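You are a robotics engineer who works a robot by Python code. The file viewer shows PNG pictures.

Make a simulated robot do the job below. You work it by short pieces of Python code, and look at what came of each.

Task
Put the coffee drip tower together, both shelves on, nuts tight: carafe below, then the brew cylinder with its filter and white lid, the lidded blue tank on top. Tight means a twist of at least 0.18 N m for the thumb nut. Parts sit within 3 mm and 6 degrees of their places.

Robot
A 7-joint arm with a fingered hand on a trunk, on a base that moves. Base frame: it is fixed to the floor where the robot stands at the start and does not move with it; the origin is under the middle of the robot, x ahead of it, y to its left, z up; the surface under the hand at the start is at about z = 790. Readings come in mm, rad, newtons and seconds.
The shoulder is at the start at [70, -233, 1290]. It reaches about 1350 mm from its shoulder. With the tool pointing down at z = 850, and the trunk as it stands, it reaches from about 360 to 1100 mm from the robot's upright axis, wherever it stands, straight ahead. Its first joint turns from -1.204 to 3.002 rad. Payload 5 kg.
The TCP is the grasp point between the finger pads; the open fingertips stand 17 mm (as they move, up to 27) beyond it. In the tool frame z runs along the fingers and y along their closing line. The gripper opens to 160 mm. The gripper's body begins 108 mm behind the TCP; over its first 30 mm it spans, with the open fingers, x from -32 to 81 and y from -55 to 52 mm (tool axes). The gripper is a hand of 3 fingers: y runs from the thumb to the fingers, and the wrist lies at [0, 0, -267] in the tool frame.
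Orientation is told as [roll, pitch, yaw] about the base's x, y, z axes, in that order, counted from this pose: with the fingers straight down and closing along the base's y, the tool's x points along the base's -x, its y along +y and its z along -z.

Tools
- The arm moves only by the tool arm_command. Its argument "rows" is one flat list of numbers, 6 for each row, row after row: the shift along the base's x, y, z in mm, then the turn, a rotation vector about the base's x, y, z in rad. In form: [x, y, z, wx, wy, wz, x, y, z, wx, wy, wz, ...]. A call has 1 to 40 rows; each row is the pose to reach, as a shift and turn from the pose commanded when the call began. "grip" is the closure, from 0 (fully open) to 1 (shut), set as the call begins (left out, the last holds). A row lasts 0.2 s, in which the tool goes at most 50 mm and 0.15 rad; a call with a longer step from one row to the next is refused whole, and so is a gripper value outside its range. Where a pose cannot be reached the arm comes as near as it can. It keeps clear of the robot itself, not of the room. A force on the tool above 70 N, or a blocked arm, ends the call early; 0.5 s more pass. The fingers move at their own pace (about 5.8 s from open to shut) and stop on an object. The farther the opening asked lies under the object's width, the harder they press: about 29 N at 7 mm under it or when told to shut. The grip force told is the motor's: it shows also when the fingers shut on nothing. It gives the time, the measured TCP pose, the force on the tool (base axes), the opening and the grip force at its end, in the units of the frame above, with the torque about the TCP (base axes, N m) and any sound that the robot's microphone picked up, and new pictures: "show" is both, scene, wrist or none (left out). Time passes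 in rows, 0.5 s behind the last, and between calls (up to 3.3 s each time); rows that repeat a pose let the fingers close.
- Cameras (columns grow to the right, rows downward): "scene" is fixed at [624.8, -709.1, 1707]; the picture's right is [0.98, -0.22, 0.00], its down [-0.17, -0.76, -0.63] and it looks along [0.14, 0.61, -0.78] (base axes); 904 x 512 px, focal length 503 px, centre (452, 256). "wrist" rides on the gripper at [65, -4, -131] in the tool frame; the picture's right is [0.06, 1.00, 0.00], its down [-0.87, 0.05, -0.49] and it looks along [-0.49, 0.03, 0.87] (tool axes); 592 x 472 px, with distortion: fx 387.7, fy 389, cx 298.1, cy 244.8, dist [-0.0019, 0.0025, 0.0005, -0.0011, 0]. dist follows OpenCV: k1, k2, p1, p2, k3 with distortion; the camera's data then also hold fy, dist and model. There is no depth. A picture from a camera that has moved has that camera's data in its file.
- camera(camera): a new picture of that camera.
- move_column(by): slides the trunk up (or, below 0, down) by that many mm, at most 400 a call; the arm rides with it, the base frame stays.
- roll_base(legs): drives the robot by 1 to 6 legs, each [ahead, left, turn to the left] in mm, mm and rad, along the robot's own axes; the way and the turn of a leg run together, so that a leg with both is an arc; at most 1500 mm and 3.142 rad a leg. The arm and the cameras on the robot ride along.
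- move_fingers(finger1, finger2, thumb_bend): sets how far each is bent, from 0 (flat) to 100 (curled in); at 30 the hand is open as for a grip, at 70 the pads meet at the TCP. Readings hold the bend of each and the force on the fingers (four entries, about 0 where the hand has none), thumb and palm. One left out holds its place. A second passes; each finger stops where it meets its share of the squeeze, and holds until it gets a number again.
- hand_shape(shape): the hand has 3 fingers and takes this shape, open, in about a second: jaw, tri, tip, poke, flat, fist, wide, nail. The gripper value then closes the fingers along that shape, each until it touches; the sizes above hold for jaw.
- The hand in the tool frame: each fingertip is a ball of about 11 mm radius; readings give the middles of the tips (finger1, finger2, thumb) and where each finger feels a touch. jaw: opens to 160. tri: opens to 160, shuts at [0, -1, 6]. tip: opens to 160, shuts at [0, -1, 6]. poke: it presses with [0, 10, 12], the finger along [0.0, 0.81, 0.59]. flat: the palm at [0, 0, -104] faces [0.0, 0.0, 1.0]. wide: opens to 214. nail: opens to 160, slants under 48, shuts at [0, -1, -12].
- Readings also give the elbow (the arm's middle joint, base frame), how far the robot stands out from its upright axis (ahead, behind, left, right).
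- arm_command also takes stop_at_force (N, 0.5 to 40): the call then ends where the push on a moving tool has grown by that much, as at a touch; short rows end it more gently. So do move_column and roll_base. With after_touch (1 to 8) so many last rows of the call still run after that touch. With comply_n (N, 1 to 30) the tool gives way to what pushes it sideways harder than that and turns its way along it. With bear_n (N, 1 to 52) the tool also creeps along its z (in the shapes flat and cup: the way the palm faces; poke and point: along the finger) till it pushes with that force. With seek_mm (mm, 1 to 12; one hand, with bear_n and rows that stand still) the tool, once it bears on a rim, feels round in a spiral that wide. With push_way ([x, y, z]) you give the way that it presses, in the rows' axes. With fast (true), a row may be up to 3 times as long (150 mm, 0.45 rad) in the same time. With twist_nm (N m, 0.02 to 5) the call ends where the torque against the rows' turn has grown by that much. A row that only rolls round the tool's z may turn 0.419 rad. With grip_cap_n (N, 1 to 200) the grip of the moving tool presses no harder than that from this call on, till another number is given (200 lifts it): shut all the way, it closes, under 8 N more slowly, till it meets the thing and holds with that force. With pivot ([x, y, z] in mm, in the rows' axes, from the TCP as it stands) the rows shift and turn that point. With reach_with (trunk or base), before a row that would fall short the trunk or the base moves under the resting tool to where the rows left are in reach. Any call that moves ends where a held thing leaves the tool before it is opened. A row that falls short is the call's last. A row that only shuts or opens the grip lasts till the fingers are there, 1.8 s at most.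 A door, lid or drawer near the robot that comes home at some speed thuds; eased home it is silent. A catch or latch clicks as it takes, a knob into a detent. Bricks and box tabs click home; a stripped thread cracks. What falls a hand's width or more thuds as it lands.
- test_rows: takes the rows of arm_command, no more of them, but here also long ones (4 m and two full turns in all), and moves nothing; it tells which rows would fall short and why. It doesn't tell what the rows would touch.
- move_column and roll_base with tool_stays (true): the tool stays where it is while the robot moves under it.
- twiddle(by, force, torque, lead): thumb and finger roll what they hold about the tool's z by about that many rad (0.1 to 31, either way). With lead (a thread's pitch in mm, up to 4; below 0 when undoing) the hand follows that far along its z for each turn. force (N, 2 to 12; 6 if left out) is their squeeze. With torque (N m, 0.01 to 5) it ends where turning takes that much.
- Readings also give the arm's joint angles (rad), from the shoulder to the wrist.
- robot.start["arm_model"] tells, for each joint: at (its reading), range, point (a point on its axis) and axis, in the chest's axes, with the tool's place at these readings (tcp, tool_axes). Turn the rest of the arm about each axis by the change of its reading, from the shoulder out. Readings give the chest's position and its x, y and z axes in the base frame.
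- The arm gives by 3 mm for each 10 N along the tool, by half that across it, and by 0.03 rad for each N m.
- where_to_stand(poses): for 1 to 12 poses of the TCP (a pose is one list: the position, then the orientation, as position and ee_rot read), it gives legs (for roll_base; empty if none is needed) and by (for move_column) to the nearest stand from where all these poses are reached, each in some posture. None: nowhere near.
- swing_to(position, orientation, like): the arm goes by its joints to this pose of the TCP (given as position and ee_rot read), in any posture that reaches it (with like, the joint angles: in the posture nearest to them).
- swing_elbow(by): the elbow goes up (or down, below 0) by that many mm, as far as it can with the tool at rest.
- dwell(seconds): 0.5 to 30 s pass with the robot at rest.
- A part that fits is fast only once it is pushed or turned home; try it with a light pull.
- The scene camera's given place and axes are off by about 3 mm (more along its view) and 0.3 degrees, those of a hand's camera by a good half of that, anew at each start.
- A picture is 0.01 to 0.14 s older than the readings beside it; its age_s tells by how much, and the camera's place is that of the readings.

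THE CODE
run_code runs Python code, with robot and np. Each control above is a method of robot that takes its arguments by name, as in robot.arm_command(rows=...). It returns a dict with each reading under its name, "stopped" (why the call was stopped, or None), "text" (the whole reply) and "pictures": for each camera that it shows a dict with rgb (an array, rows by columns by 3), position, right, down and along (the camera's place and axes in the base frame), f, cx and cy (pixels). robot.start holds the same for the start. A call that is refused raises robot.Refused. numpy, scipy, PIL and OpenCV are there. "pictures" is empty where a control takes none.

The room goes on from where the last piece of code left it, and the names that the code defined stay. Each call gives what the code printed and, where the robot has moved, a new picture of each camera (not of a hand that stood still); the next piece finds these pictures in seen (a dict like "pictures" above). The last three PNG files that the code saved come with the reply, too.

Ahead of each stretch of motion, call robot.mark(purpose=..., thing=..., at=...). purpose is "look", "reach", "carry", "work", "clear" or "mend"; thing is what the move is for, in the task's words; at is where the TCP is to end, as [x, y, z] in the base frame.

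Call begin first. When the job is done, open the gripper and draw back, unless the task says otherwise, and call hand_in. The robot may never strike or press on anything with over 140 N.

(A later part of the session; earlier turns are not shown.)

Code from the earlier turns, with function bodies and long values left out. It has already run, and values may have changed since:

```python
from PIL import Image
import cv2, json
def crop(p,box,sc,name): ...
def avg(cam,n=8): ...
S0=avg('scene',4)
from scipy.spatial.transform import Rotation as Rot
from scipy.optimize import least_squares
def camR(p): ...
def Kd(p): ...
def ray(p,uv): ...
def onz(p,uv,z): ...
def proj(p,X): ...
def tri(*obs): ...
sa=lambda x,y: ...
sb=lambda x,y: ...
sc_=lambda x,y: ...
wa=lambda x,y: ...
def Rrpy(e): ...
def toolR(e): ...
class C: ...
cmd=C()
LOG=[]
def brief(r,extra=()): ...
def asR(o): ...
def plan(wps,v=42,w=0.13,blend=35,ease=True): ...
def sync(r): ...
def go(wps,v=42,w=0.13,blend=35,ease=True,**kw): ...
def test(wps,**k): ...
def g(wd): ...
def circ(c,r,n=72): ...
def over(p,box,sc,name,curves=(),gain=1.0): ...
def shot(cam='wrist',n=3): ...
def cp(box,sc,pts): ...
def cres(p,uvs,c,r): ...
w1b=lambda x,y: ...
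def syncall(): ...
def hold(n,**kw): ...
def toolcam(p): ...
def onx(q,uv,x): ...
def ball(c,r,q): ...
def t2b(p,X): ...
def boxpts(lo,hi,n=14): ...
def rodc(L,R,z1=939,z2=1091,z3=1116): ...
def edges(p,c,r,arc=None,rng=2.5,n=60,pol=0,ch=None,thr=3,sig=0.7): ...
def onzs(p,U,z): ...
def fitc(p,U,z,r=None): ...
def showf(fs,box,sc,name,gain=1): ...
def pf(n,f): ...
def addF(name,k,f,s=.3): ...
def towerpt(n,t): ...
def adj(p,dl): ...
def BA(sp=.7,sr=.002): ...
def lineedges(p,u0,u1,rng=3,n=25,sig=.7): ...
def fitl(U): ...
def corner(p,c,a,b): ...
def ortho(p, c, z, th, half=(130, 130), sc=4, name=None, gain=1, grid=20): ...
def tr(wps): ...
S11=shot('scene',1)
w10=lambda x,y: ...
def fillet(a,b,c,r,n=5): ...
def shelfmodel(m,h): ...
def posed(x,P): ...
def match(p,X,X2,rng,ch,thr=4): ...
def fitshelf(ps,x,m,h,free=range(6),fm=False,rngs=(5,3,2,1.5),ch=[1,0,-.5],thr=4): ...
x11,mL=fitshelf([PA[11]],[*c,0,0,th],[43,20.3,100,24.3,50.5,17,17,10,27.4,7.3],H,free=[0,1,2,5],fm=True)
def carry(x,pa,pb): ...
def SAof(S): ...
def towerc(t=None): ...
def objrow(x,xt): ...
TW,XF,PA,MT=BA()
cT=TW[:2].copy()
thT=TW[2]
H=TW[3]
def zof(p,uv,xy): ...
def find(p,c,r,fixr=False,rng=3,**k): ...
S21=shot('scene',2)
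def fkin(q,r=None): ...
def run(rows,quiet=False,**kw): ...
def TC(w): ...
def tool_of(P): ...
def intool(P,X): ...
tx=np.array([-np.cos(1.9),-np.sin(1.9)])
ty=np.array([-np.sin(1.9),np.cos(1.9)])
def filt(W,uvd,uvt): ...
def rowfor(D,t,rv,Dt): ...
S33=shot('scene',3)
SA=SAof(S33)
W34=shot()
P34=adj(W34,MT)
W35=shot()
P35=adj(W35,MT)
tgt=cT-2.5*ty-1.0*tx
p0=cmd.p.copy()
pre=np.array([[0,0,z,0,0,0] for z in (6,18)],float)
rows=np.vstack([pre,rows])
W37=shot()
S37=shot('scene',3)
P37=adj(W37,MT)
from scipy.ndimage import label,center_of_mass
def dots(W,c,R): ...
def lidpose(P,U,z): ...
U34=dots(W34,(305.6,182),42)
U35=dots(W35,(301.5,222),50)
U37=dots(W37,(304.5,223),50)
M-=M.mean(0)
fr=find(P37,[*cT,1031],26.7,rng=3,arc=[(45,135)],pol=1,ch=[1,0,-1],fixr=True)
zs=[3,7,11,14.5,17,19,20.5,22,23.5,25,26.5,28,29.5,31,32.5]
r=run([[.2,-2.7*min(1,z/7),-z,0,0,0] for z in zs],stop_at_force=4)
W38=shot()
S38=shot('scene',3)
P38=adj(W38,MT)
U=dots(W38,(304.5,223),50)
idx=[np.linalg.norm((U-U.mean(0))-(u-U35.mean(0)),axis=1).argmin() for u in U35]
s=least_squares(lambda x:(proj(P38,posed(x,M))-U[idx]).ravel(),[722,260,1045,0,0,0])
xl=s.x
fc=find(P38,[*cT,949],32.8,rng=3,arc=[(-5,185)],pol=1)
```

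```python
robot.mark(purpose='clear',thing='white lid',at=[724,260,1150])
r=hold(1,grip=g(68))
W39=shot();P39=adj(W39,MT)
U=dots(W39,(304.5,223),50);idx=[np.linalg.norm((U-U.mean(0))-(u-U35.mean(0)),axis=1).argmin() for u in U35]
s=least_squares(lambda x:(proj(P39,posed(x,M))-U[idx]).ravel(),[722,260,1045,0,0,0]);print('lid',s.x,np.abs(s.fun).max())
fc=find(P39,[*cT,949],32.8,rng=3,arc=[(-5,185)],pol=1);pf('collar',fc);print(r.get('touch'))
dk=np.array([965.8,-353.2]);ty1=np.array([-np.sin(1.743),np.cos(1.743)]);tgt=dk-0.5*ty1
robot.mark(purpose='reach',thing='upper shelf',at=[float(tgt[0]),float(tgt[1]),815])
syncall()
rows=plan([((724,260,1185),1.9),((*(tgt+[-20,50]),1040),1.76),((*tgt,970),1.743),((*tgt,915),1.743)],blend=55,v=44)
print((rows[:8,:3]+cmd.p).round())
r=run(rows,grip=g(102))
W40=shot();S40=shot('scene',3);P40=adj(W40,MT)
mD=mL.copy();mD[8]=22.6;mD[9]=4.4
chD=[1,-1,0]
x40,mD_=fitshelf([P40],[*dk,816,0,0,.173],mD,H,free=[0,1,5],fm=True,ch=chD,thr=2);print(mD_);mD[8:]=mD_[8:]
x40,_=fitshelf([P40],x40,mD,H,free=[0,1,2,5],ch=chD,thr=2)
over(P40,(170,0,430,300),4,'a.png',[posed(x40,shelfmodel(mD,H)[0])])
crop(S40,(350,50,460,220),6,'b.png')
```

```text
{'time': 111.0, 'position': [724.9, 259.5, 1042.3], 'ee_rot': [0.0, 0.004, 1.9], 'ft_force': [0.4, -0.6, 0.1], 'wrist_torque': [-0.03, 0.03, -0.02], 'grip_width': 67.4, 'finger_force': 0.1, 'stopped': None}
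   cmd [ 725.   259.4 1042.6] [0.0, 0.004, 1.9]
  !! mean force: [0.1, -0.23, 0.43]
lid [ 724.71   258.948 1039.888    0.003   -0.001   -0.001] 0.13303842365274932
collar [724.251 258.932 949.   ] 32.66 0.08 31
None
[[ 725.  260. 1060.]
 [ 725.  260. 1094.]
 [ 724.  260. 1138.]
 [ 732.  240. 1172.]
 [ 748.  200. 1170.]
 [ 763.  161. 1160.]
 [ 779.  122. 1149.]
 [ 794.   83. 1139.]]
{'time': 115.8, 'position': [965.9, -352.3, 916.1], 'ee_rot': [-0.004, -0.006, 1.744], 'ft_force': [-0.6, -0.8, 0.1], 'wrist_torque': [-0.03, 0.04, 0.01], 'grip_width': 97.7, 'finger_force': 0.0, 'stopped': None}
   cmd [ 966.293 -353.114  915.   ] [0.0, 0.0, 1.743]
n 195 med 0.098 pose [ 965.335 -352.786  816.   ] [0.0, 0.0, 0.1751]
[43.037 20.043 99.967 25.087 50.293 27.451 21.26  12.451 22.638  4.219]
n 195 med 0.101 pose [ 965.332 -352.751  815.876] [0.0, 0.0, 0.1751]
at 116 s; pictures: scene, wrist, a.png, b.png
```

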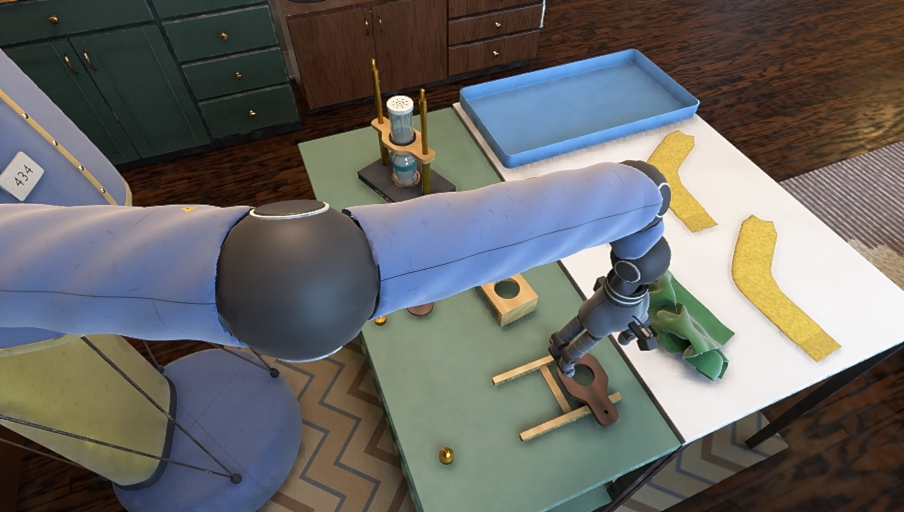

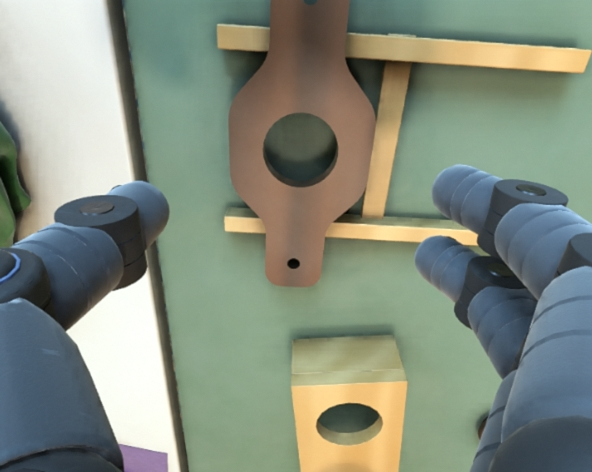

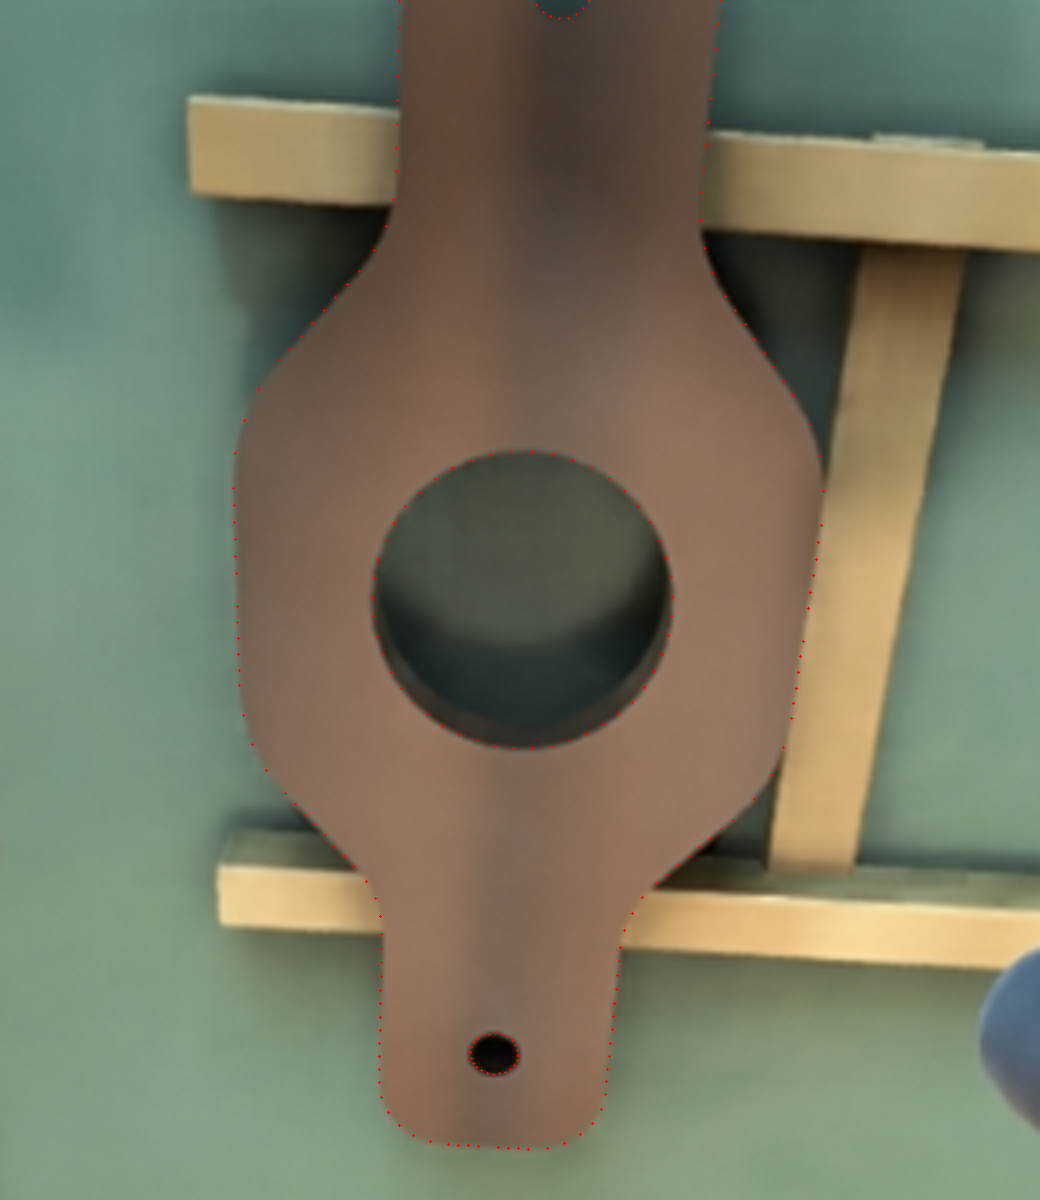

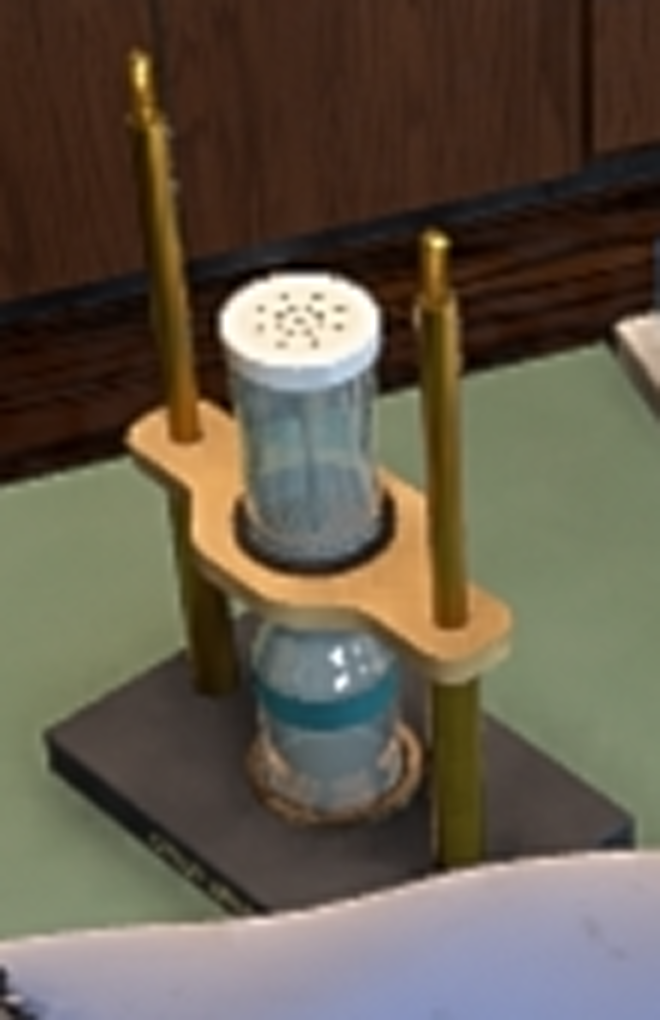

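```python
t,Rt=tool_of(P40);print(intool(P40,x40[:3]))
tgt=np.r_[x40[:2]-0.5*ty1,x40[2]-1.0];d=tgt-t
syncall()
r=go([(cmd.p+[d[0],d[1],d[2]/2],1.746),(cmd.p+d,1.746)],v=26)
W41=shot();P41=adj(W41,MT)
x41,_=fitshelf([P41],x40,mD,H,free=[0,1,2,5],ch=chD,thr=2,rngs=(8,5,3,2,1.5));print(intool(P41,x41[:3]),r['fingertips'],r.get('touch'))
over(P41,(100,0,500,430),2,'a.png',[posed(x41,shelfmodel(mD,H)[0])])
```

```text
[  0.19    1.162 100.949]
{'time': 117.5, 'position': [965.5, -350.8, 813.1], 'ee_rot': [-0.001, 0.0, 1.744], 'ft_force': [0.1, 0.7, 0.4], 'wrist_torque': [-0.01, 0.0, 0.0], 'grip_width': 97.7, 'finger_force': 0.0, 'stopped': None}
   cmd [ 965.769 -351.867  814.147] [0.0, 0.0, 1.746]
n 178 med 0.206 pose [ 965.512 -350.494  814.16 ] [0.0, 0.0, 0.1738]
[ 0.675  0.52  -1.742] [[15.8, 61.0, 6.0], [-14.8, 61.5, 6.2], [0.6, -63.3, 5.4]] None
at 117 s; pictures: scene, wrist, a.png
```

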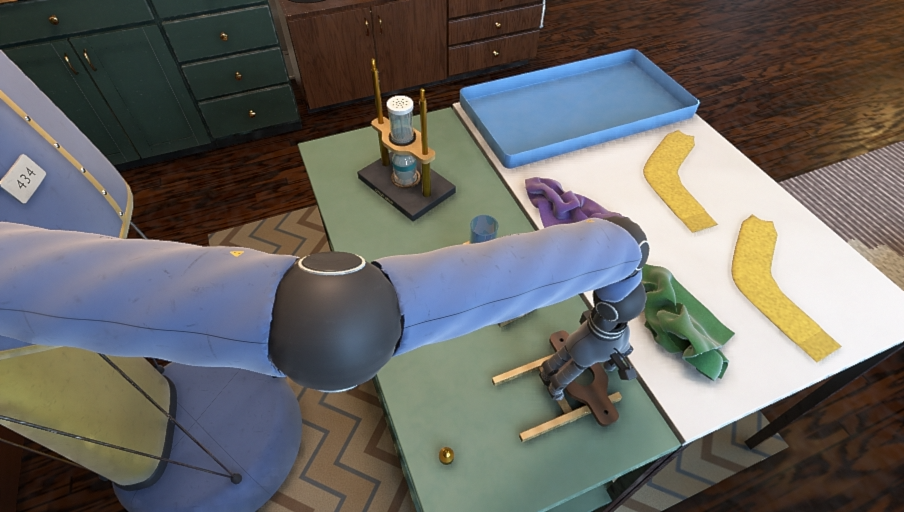

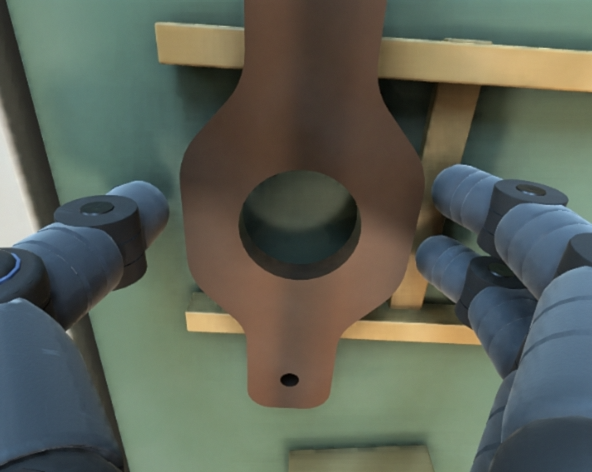

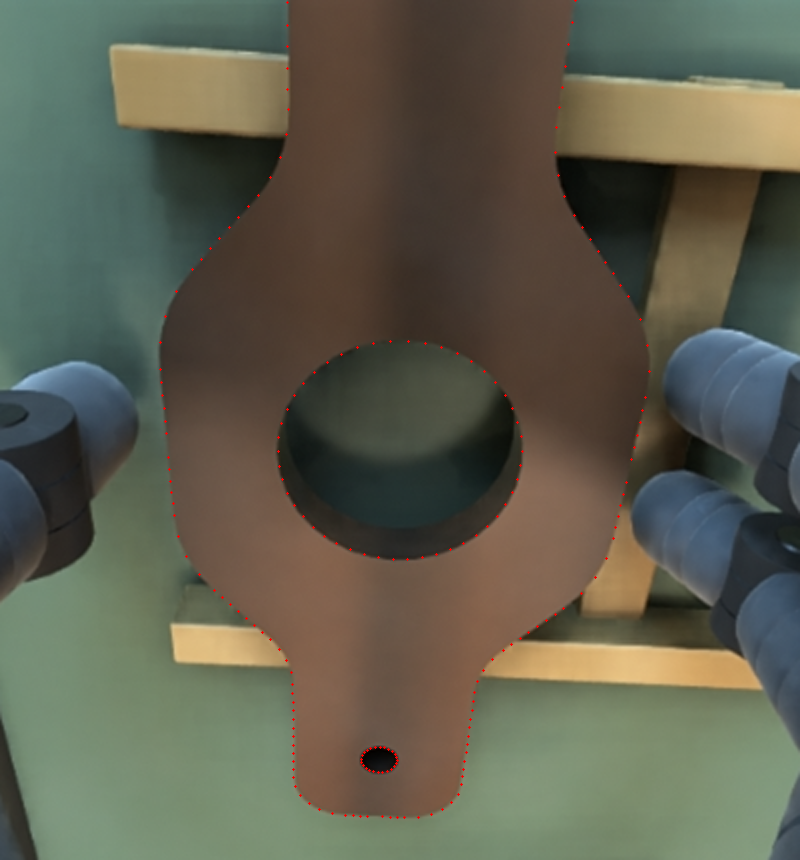

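```python
r=hold(1,grip=g(68),grip_cap_n=24)
print(r['fingertips'],r.get('touch'),r['finger forces'])
W42=shot();P42=adj(W42,MT)
x42,_=fitshelf([P42],x41,mD,H,ch=chD,thr=2,rngs=(8,5,3,2,1.5));print(intool(P42,x42[:3]))
ff=r['finger forces']
if min(ff[0],ff[1],ff[4])>4:
    syncall()
    row=objrow(x42,[*cT,1140,0,0,thT]);pt=cmd.p+row[:3];Rt_=Rot.from_rotvec(row[3:])*cmd.R
    robot.mark(purpose='carry',thing='upper shelf',at=[float(pt[0]),float(pt[1]),1098])
    p0=cmd.p.copy();pre=np.array([[0,0,z,0,0,0] for z in (6,18)],float);cmd.p=p0+[0,0,18]
    rows=plan([((*p0[:2],940),cmd.R),((860,-120,1175),1.9),((*pt[:2],1178),Rt_),(pt,Rt_)],blend=70)+[0,0,18,0,0,0]
    cmd.p=p0;r=run(np.vstack([pre,rows]))
    W43=shot();S43=shot('scene',3);P43=adj(W43,MT)
    x43,_=fitshelf([P43],carry(x42,P42,P43),mD,H,ch=chD,thr=2)
    over(P43,(50,0,500,430),3,'a.png',[posed(x43,shelfmodel(mD,H)[0])]+towerc()+[np.r_[posed(np.array([*cT,944.5,0,0,thT]),shelfmodel(mL,H)[0])]])
    over(SAof(S43),(340,20,460,130),9,'b.png',[posed(x43,shelfmodel(mD,H)[0])]+towerc())
```

```text
{'time': 118.8, 'position': [965.5, -350.9, 813.0], 'ee_rot': [0.001, 0.0, 1.744], 'ft_force': [-1.1, -0.6, 0.0], 'wrist_torque': [-0.01, 0.04, 0.01], 'grip_width': 76.1, 'finger_force': 23.9, 'stopped': None}
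   cmd [ 965.769 -351.867  814.147] [0.0, 0.0, 1.746]
  !! mean force: [-0.27, 0.04, 0.19]
[[15.0, 48.7, 6.4], [-15.3, 46.8, 6.2], [-0.1, -51.0, 5.1]] [[13.7, 41.5, 5.7], [-13.2, 39.8, 6.3], [0.6, -43.3, 5.4]] [13.0, 11.7, 0.1, 0.0, 23.4, 0.1]
n 190 med 0.197 pose [ 965.974 -350.665  815.074] [-0.0006, -0.0043, 0.1433]
[ 0.812 -0.016 -2.659]
{'time': 124.2, 'position': [722.5, 260.1, 1135.8], 'ee_rot': [0.006, 0.008, 2.166], 'ft_force': [-0.2, 0.5, -0.9], 'wrist_torque': [0.01, -0.05, -0.01], 'grip_width': 76.1, 'finger_force': 24.1, 'stopped': None}
   cmd [ 722.015  259.604 1137.928] [0.0053, -0.0007, 2.1628]
n 168 med 0.205 pose [ 723.683  260.136 1139.147] [-0.0039, 0.0016, 0.5686]
at 124 s; pictures: scene, wrist, a.png, b.png
```

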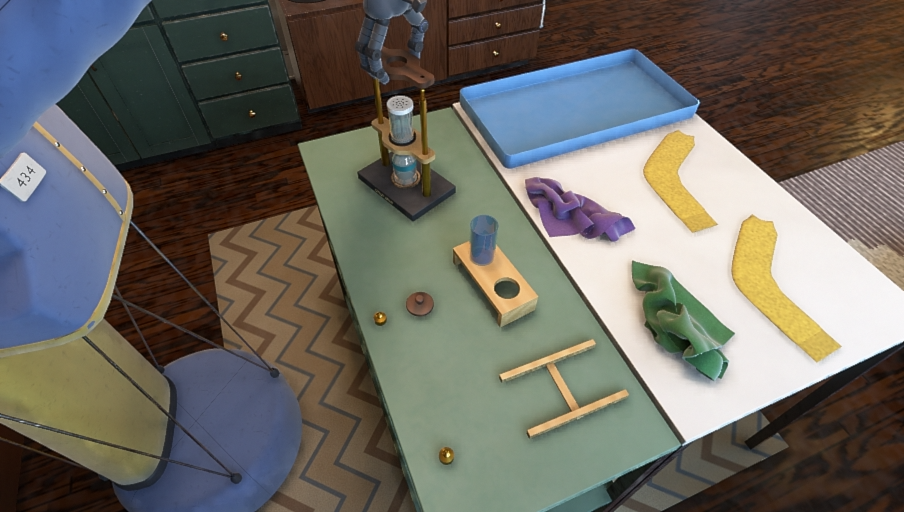

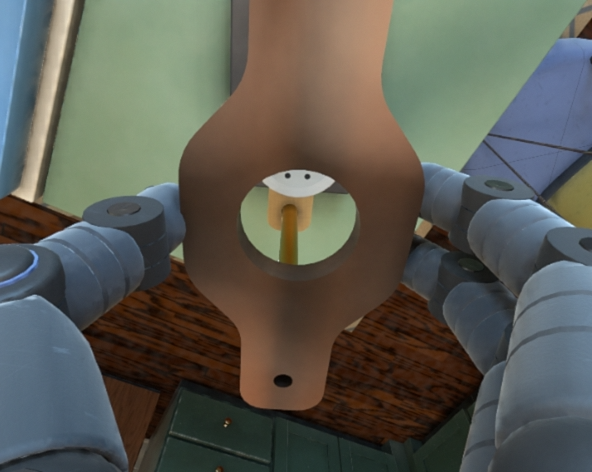

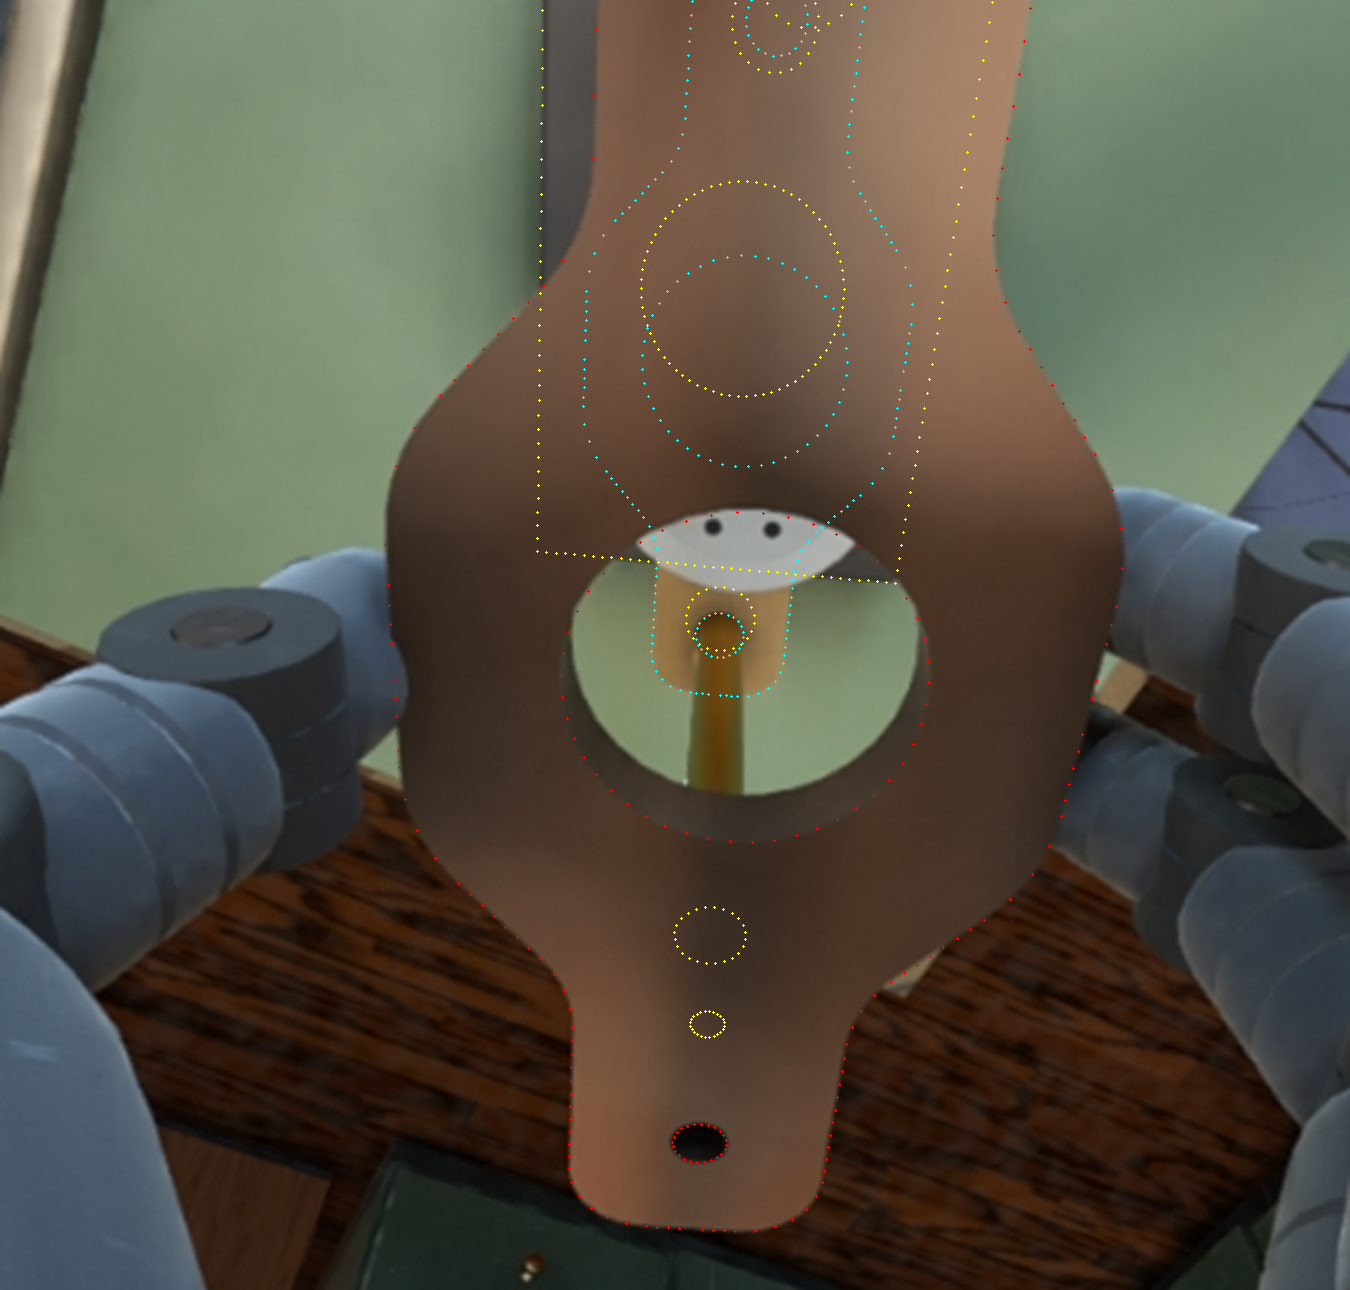

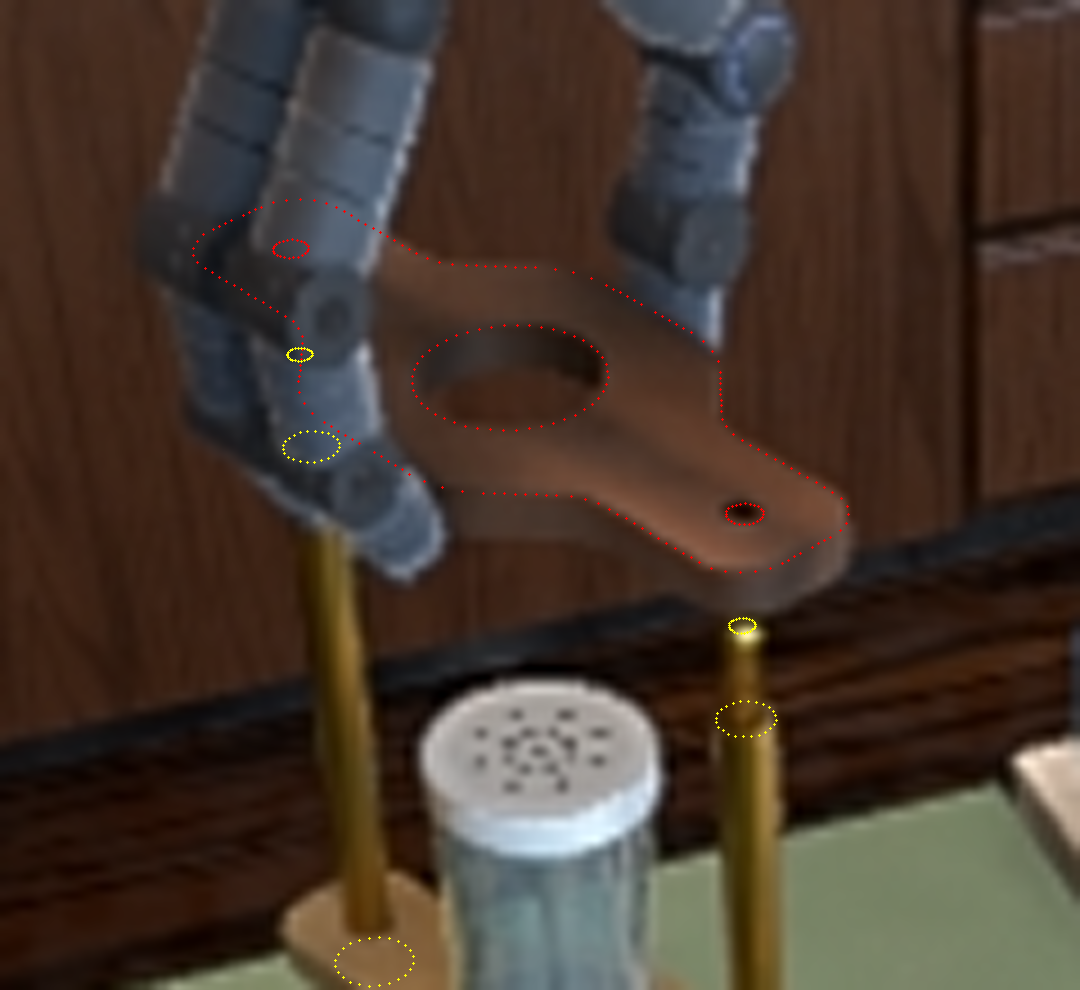

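```python
def shift(A,B,box):
    x0,y0,x1,y1=box;a=A['f32'][y0:y1,x0:x1].mean(2).astype(np.float32);b=B['f32'][y0:y1,x0:x1].mean(2).astype(np.float32)
    w=np.eye(2,3,dtype=np.float32);cc_,w=cv2.findTransformECC(a,b,w,cv2.MOTION_TRANSLATION,(3,100,1e-6),None,3);return w[:,2].round(2),round(cc_,3)
for S in (S11,S21,S33,S43): print(shift(S0,S,(405,196,458,225)),shift(S0,S,(354,165,378,195)),shift(S0,S,(416,92,432,140)))
xl,_=fitshelf([P43],[*cT,944.7,0,0,thT],mL,H,free=[0,1],rngs=(2.5,2,1.5),thr=8,ch=[1,-1,0])
fh=find(SAof(S43),posed(x43,[0,-H,0]),4,rng=1.5,pol=1);pf('near hole by scene',fh);print(posed(x43,[0,-H,0]))
U=dots(W43,(297,176),18);print(U)
x43b,_=fitshelf([P43],carry(x42,P42,P43),mD,H,ch=chD,thr=2,free=[0,1,5]);print(carry(x42,P42,P43))
Image.fromarray(np.hstack([W41['rgb'],W42['rgb']])).save('a.png')
print(onz(SA,(493,379),804)-onz(SA,(501,376),804))
```

```text
(array([0. , 0.1], dtype=float32), 0.937) (array([ 0.17, -0.06], dtype=float32), 0.982) (array([0.03, 0.01], dtype=float32), 0.999)
(array([-0.37,  0.03], dtype=float32), 0.972) (array([0.39, 0.12], dtype=float32), 0.938) (array([ 0.13, -0.03], dtype=float32), 0.993)
(array([-0.31,  0.02], dtype=float32), 0.979) (array([0.43, 0.14], dtype=float32), 0.929) (array([ 0.04, -0.03], dtype=float32), 0.995)
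(array([-0.15,  0.03], dtype=float32), 0.986) (array([0.47, 0.18], dtype=float32), 0.923) (array([ 0.02, -0.06], dtype=float32), 0.978)
n 30 med 0.153 pose [722.813 259.659 944.7  ] [0.0, 0.0, 0.5621]
near hole by scene [ 766.264  194.27  1139.459] 4.22 0.14 60
[ 766.675  192.855 1139.459]
[[287.771 175.796]
 [307.396 176.661]]
n 166 med 0.202 pose [ 723.679  260.196 1139.237] [-0.0068, 0.0054, 0.5688]
[ 723.688  260.092 1139.237   -0.007    0.005    0.569]
[-16.749  -2.744   0.   ]
at 124 s; pictures: a.png
```

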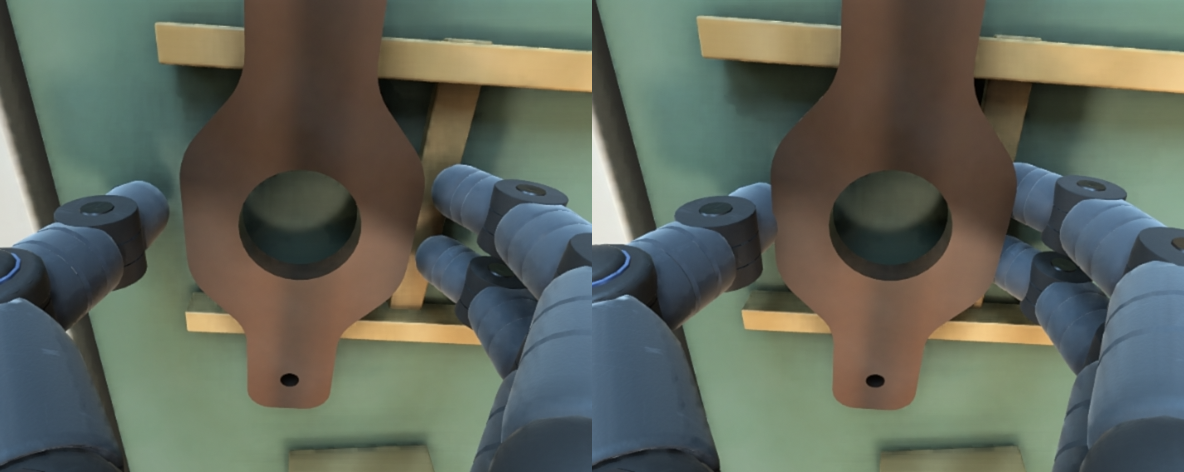

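```python
syncall()
r=run([objrow(x43,[*xl[:2],z,x43[3],x43[4],thT]) for z in (1136,1132,1129,1127.5)])
W44=shot();S44=shot('scene',3);P44=adj(W44,MT)
x44,_=fitshelf([P44],carry(x43,P43,P44),mD,H,ch=chD,thr=2)
xl,_=fitshelf([P44],[*cT,944.7,0,0,thT],mL,H,free=[0,1],rngs=(2.5,2,1.5),thr=8,ch=[1,-1,0])
fh=find(SAof(S44),posed(x44,[0,-H,0]),4,rng=1.5,pol=1);pf('near hole by scene',fh);print(posed(x44,[0,-H,0]),towerpt('tipR',TW))
over(P44,(220,150,380,420),4,'a.png',[posed(x44,shelfmodel(mD,H)[0]),posed(xl,shelfmodel(mL,H)[0])])
over(SAof(S44),(400,65,445,110),18,'b.png',[posed(x44,shelfmodel(mD,H)[0])]+towerc())
```

```text
{'time': 125.1, 'position': [720.5, 257.9, 1126.2], 'ee_rot': [0.003, 0.009, 2.155], 'ft_force': [0.5, -0.2, -1.0], 'wrist_torque': [-0.02, 0.02, 0.01], 'grip_width': 76.1, 'finger_force': 24.1, 'stopped': None}
   cmd [ 721.629  259.631 1124.153] [0.006, 0.008, 2.1595]
n 171 med 0.204 pose [ 720.397  257.933 1129.684] [-0.002, -0.0039, 0.5574]
n 28 med 0.196 pose [722.13  259.817 944.7  ] [0.0, 0.0, 0.5621]
near hole by scene [ 763.281  191.658 1129.847] 4.18 0.16 60
[ 762.633  190.174 1129.847] [ 764.917  192.457 1111.664]
at 125 s; pictures: scene, wrist, a.png, b.png
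```

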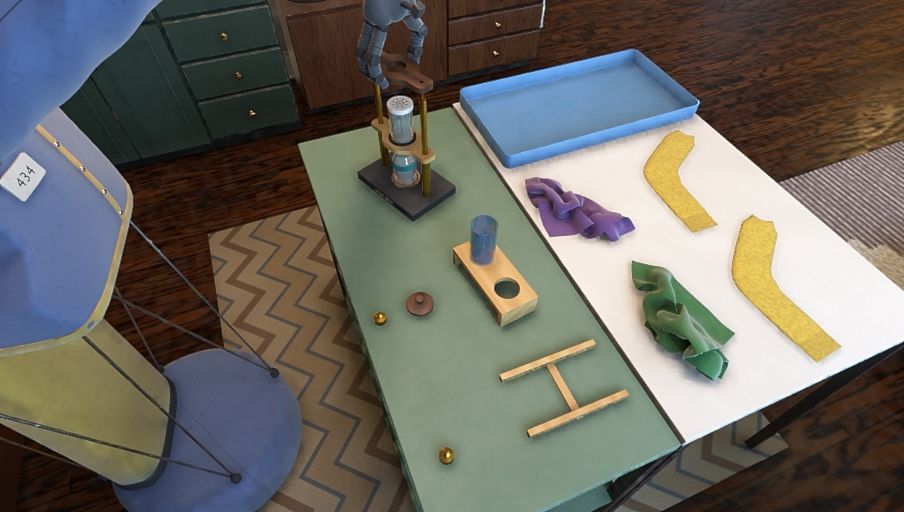

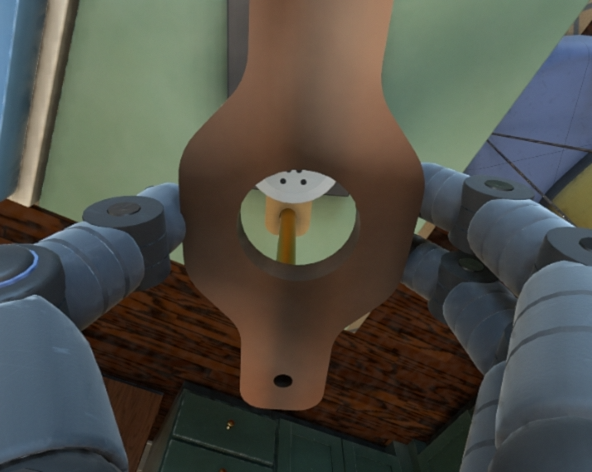

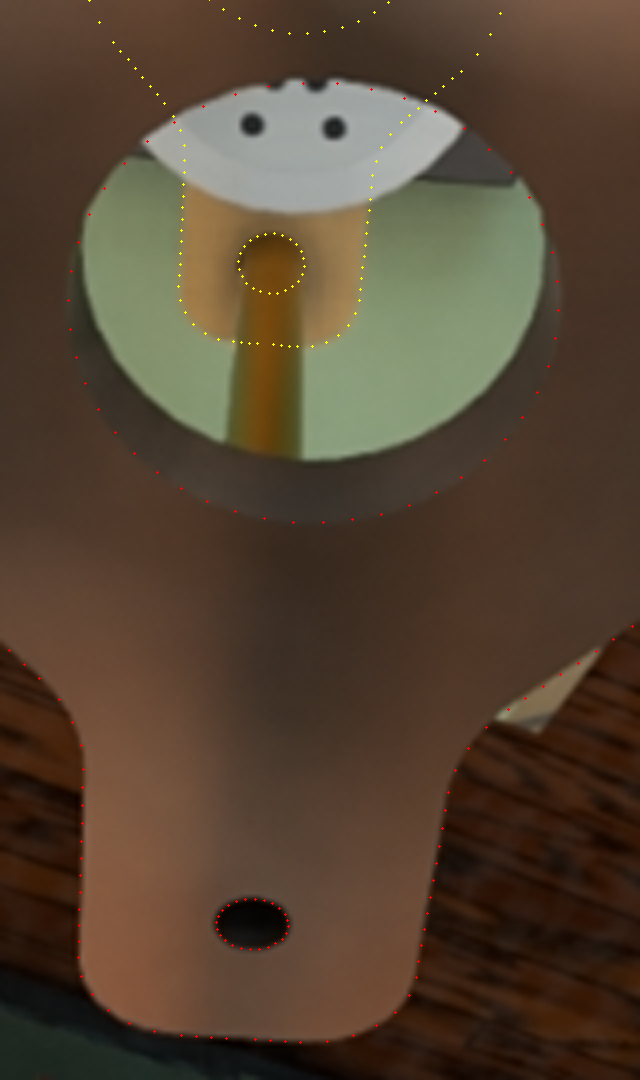

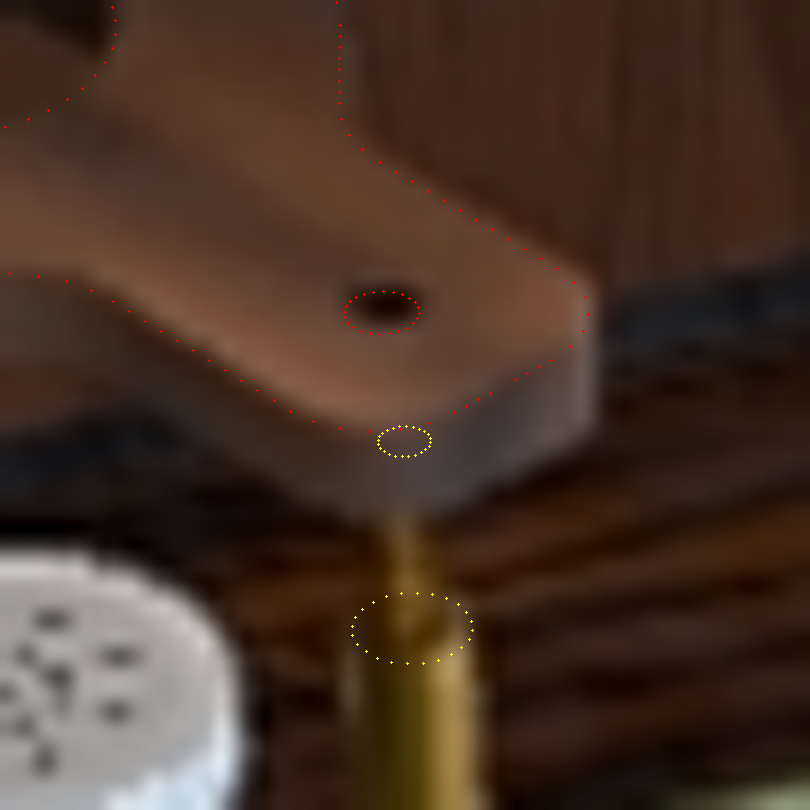

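```python
def darkcheck(xprev,Pprev):
    W=shot();S=shot('scene',3);P=adj(W,MT)
    x,_=fitshelf([P],carry(xprev,Pprev,P),mD,H,ch=chD,thr=2)
    xl,_=fitshelf([P],[*cT,944.7,0,0,thT],mL,H,free=[0,1],rngs=(2.5,2,1.5),thr=8,ch=[1,-1,0])
    fh=find(SAof(S),posed(x,[0,-H,0]),4,rng=1.5,pol=1);print('near hole - rod: scene',fh['c']-towerpt('tipR',TW),'wrist',posed(x,[0,-H,0])-towerpt('tipR',TW),'far',posed(x,[0,H,0])-towerpt('tipL',TW))
    return W,S,P,x,xl
syncall()
r=run([[.8,.8,-1,0,0,.002],[1.5,1.5,-2,0,0,.0035],[1.5,1.5,-3,0,0,.0035]])
W45,S45,P45,x45,xl=darkcheck(x44,P44)
print(np.array(LOG[-3]['joint angles']),np.array(LOG[-2]['joint angles']),np.array(LOG[-1]['joint angles']),sep='\n')
```

```text
{'time': 125.8, 'position': [722.2, 259.2, 1123.8], 'ee_rot': [0.005, 0.009, 2.157], 'ft_force': [0.6, 0.1, -1.1], 'wrist_torque': [-0.01, 0.02, -0.01], 'grip_width': 76.1, 'finger_force': 24.5, 'stopped': None}
   cmd [ 722.   259.4 1123.2] [0.003, 0.009, 2.1585]
n 170 med 0.204 pose [ 723.912  258.396 1126.143] [-0.0032, -0.0002, 0.5595]
n 28 med 0.204 pose [723.374 258.599 944.7  ] [0.0, 0.0, 0.5621]
near hole - rod: scene [ 0.856  0.838 14.737] wrist [ 1.375 -1.729 14.737] far [ 1.728 -1.508 14.221]
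[ 2.169 -0.143 -2.004  1.401 -1.166  0.679 -0.618]
[ 2.155 -0.136 -2.     1.419 -1.159  0.654 -0.595]
[ 2.152 -0.138 -2.004  1.412 -1.159  0.656 -0.6  ]
at 126 s; pictures: scene, wrist
```

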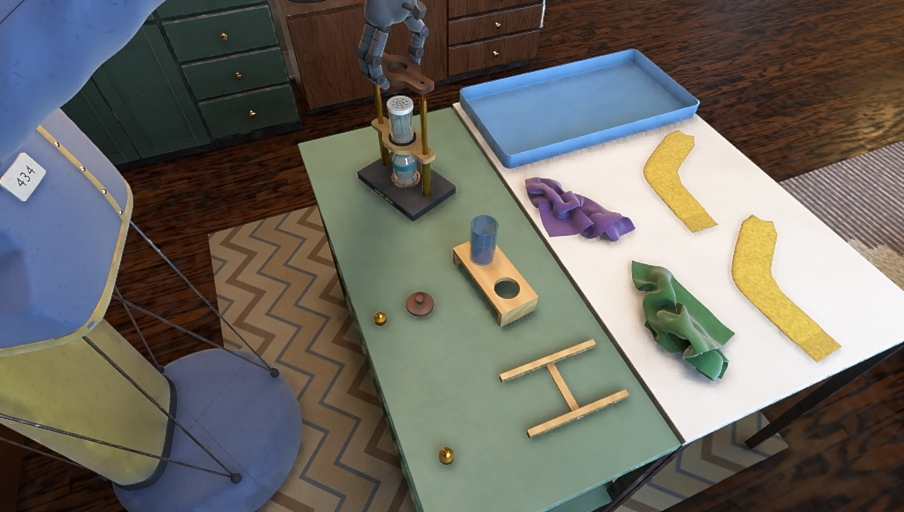

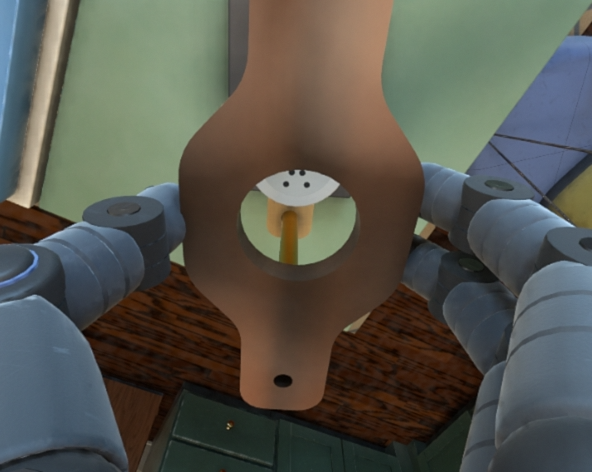

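```python
syncall()
zs=[1,2,3,4,5.5,7.5,10,13,16,19,22,24,25.5,27,28.5,30,31.5,33]
r=run([[-.4,0,-z,0,0,0] for z in zs],stop_at_force=3.5)
W46,S46,P46,x46,xl=darkcheck(x45,P45)
over(P46,(220,150,380,430),4,'a.png',[posed(x46,shelfmodel(mD,H)[0]),posed(xl,shelfmodel(mL,H)[0])])
crop(S46,(345,40,455,180),7,'b.png')
```

```text
{'time': 127.7, 'position': [721.3, 260.0, 1118.4], 'ee_rot': [0.005, 0.008, 2.16], 'ft_force': [-2.0, 1.1, -1.2], 'wrist_torque': [0.03, -0.01, 0.04], 'grip_width': 76.1, 'finger_force': 24.3, 'stopped': "stopped in row 7: the force on the tool changed by as much as was asked; the commanded pose now lies on the row's line, as far along as the tool got"}
   cmd [ 721.3  260.  1118.4] [0.005, 0.009, 2.157]
n 169 med 0.294 pose [ 722.852  259.146 1121.718] [-0.0115, -0.0019, 0.5606]
n 28 med 0.102 pose [722.785 259.47  944.7  ] [0.0, 0.0, 0.5621]
near hole - rod: scene [ 0.132  0.095 10.971] wrist [ 0.38  -0.932 10.971] far [ 0.602 -0.805  9.139]
at 128 s; pictures: scene, wrist, a.png, b.png
```

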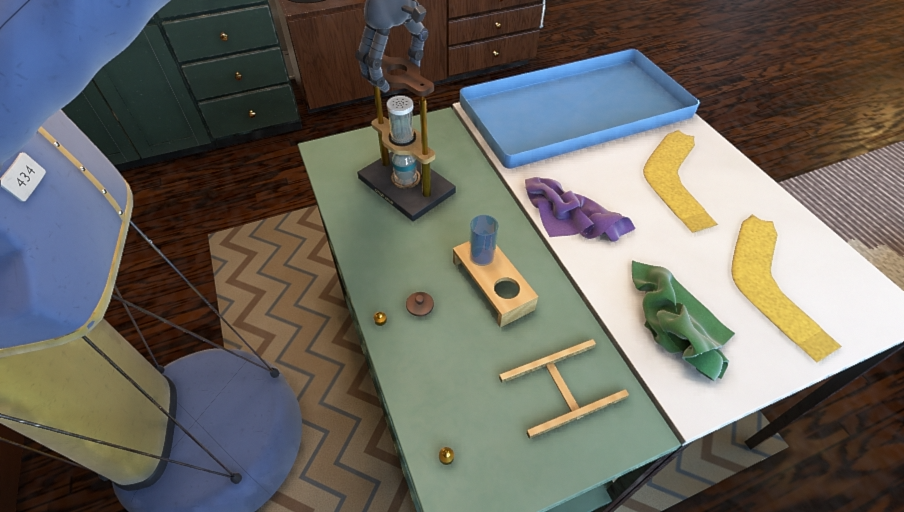

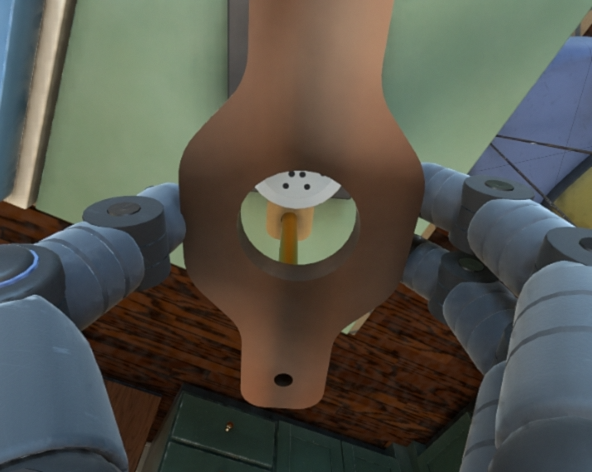

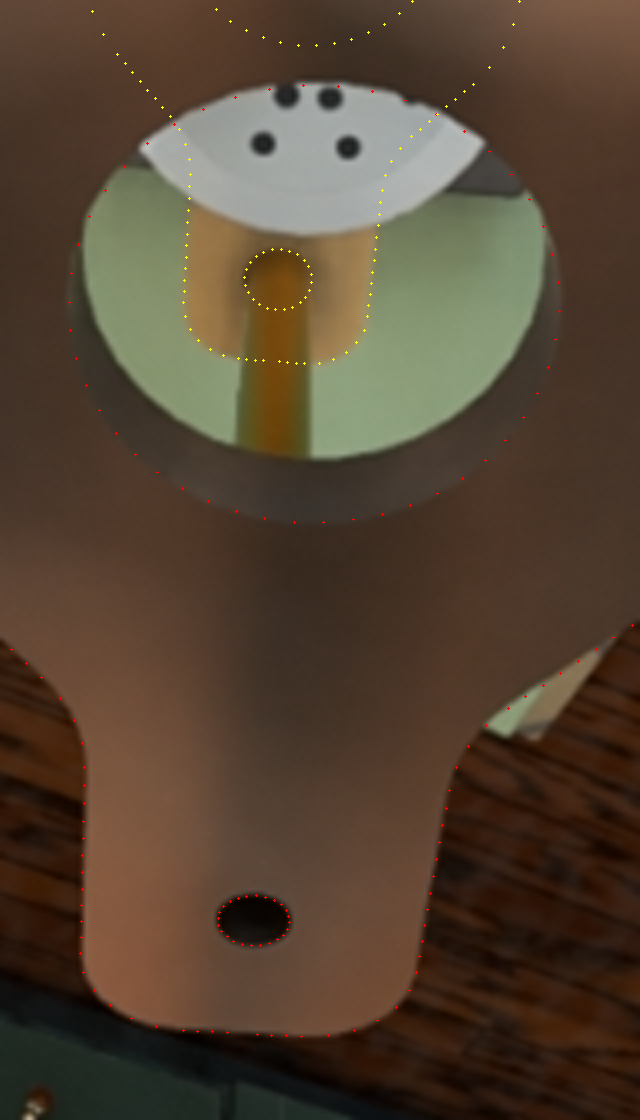

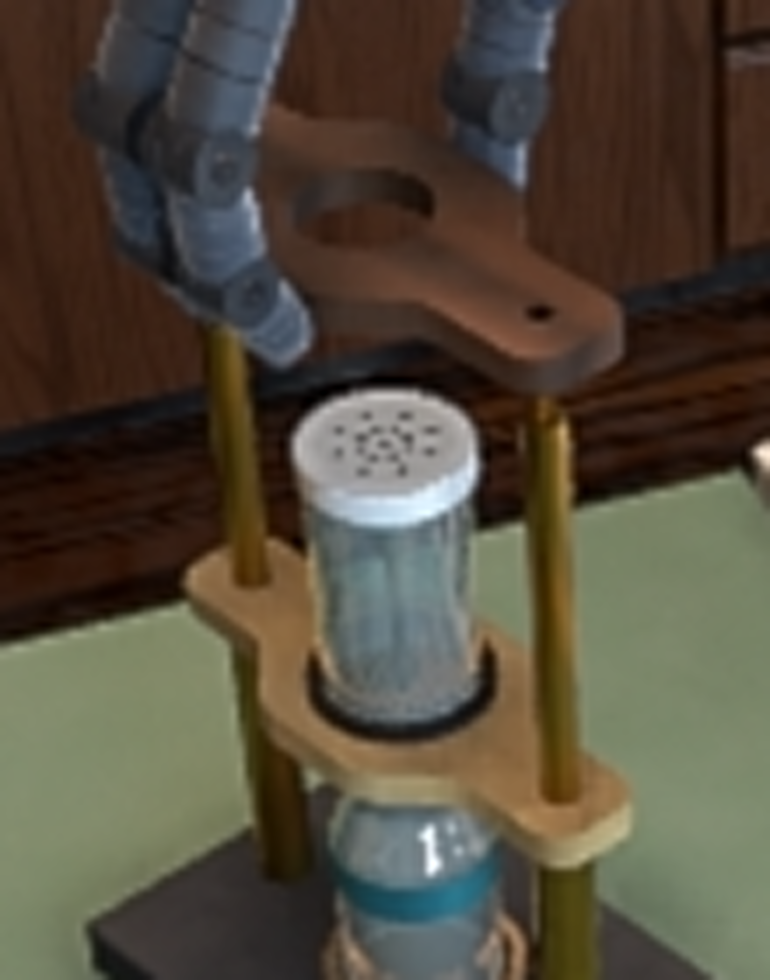

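```python
syncall()
zs=[0.2,.8,1.6,2.5,3.5,5,7,9.5,12,15,18,20,21.5,23,24.5,26,27.5]
r=run([[-.4,.5,-z,0.002*.85,0.002*.53,0] for z in zs],stop_at_force=5)
W47,S47,P47,x47,xl=darkcheck(x46,P46)
over(P47,(220,150,380,430),4,'a.png',[posed(x47,shelfmodel(mD,H)[0]),posed(xl,shelfmodel(mL,H)[0])])
crop(S47,(345,40,455,180),7,'b.png')
```

```text
{'time': 131.4, 'position': [722.0, 259.8, 1096.8], 'ee_rot': [0.008, 0.001, 2.161], 'ft_force': [0.1, 0.3, 0.3], 'wrist_torque': [0.03, -0.04, 0.04], 'grip_width': 76.1, 'finger_force': 23.8, 'stopped': "stopped in row 16: the force on the tool changed by as much as was asked; the commanded pose now lies on the row's line, as far along as the tool got"}
   cmd [ 722.   259.8 1096.8] [0.008, 0.001, 2.161]
n 148 med 0.315 pose [ 723.788  259.481 1099.179] [0.0046, -0.0086, 0.5618]
n 24 med 0.2 pose [724.145 259.925 944.7  ] [0.0, 0.0, 0.5621]
near hole - rod: scene [ -1.52    2.039 -12.856] wrist [  1.407  -0.546 -12.856] far [  1.448  -0.522 -12.113]
at 131 s; pictures: scene, wrist, a.png, b.png
```

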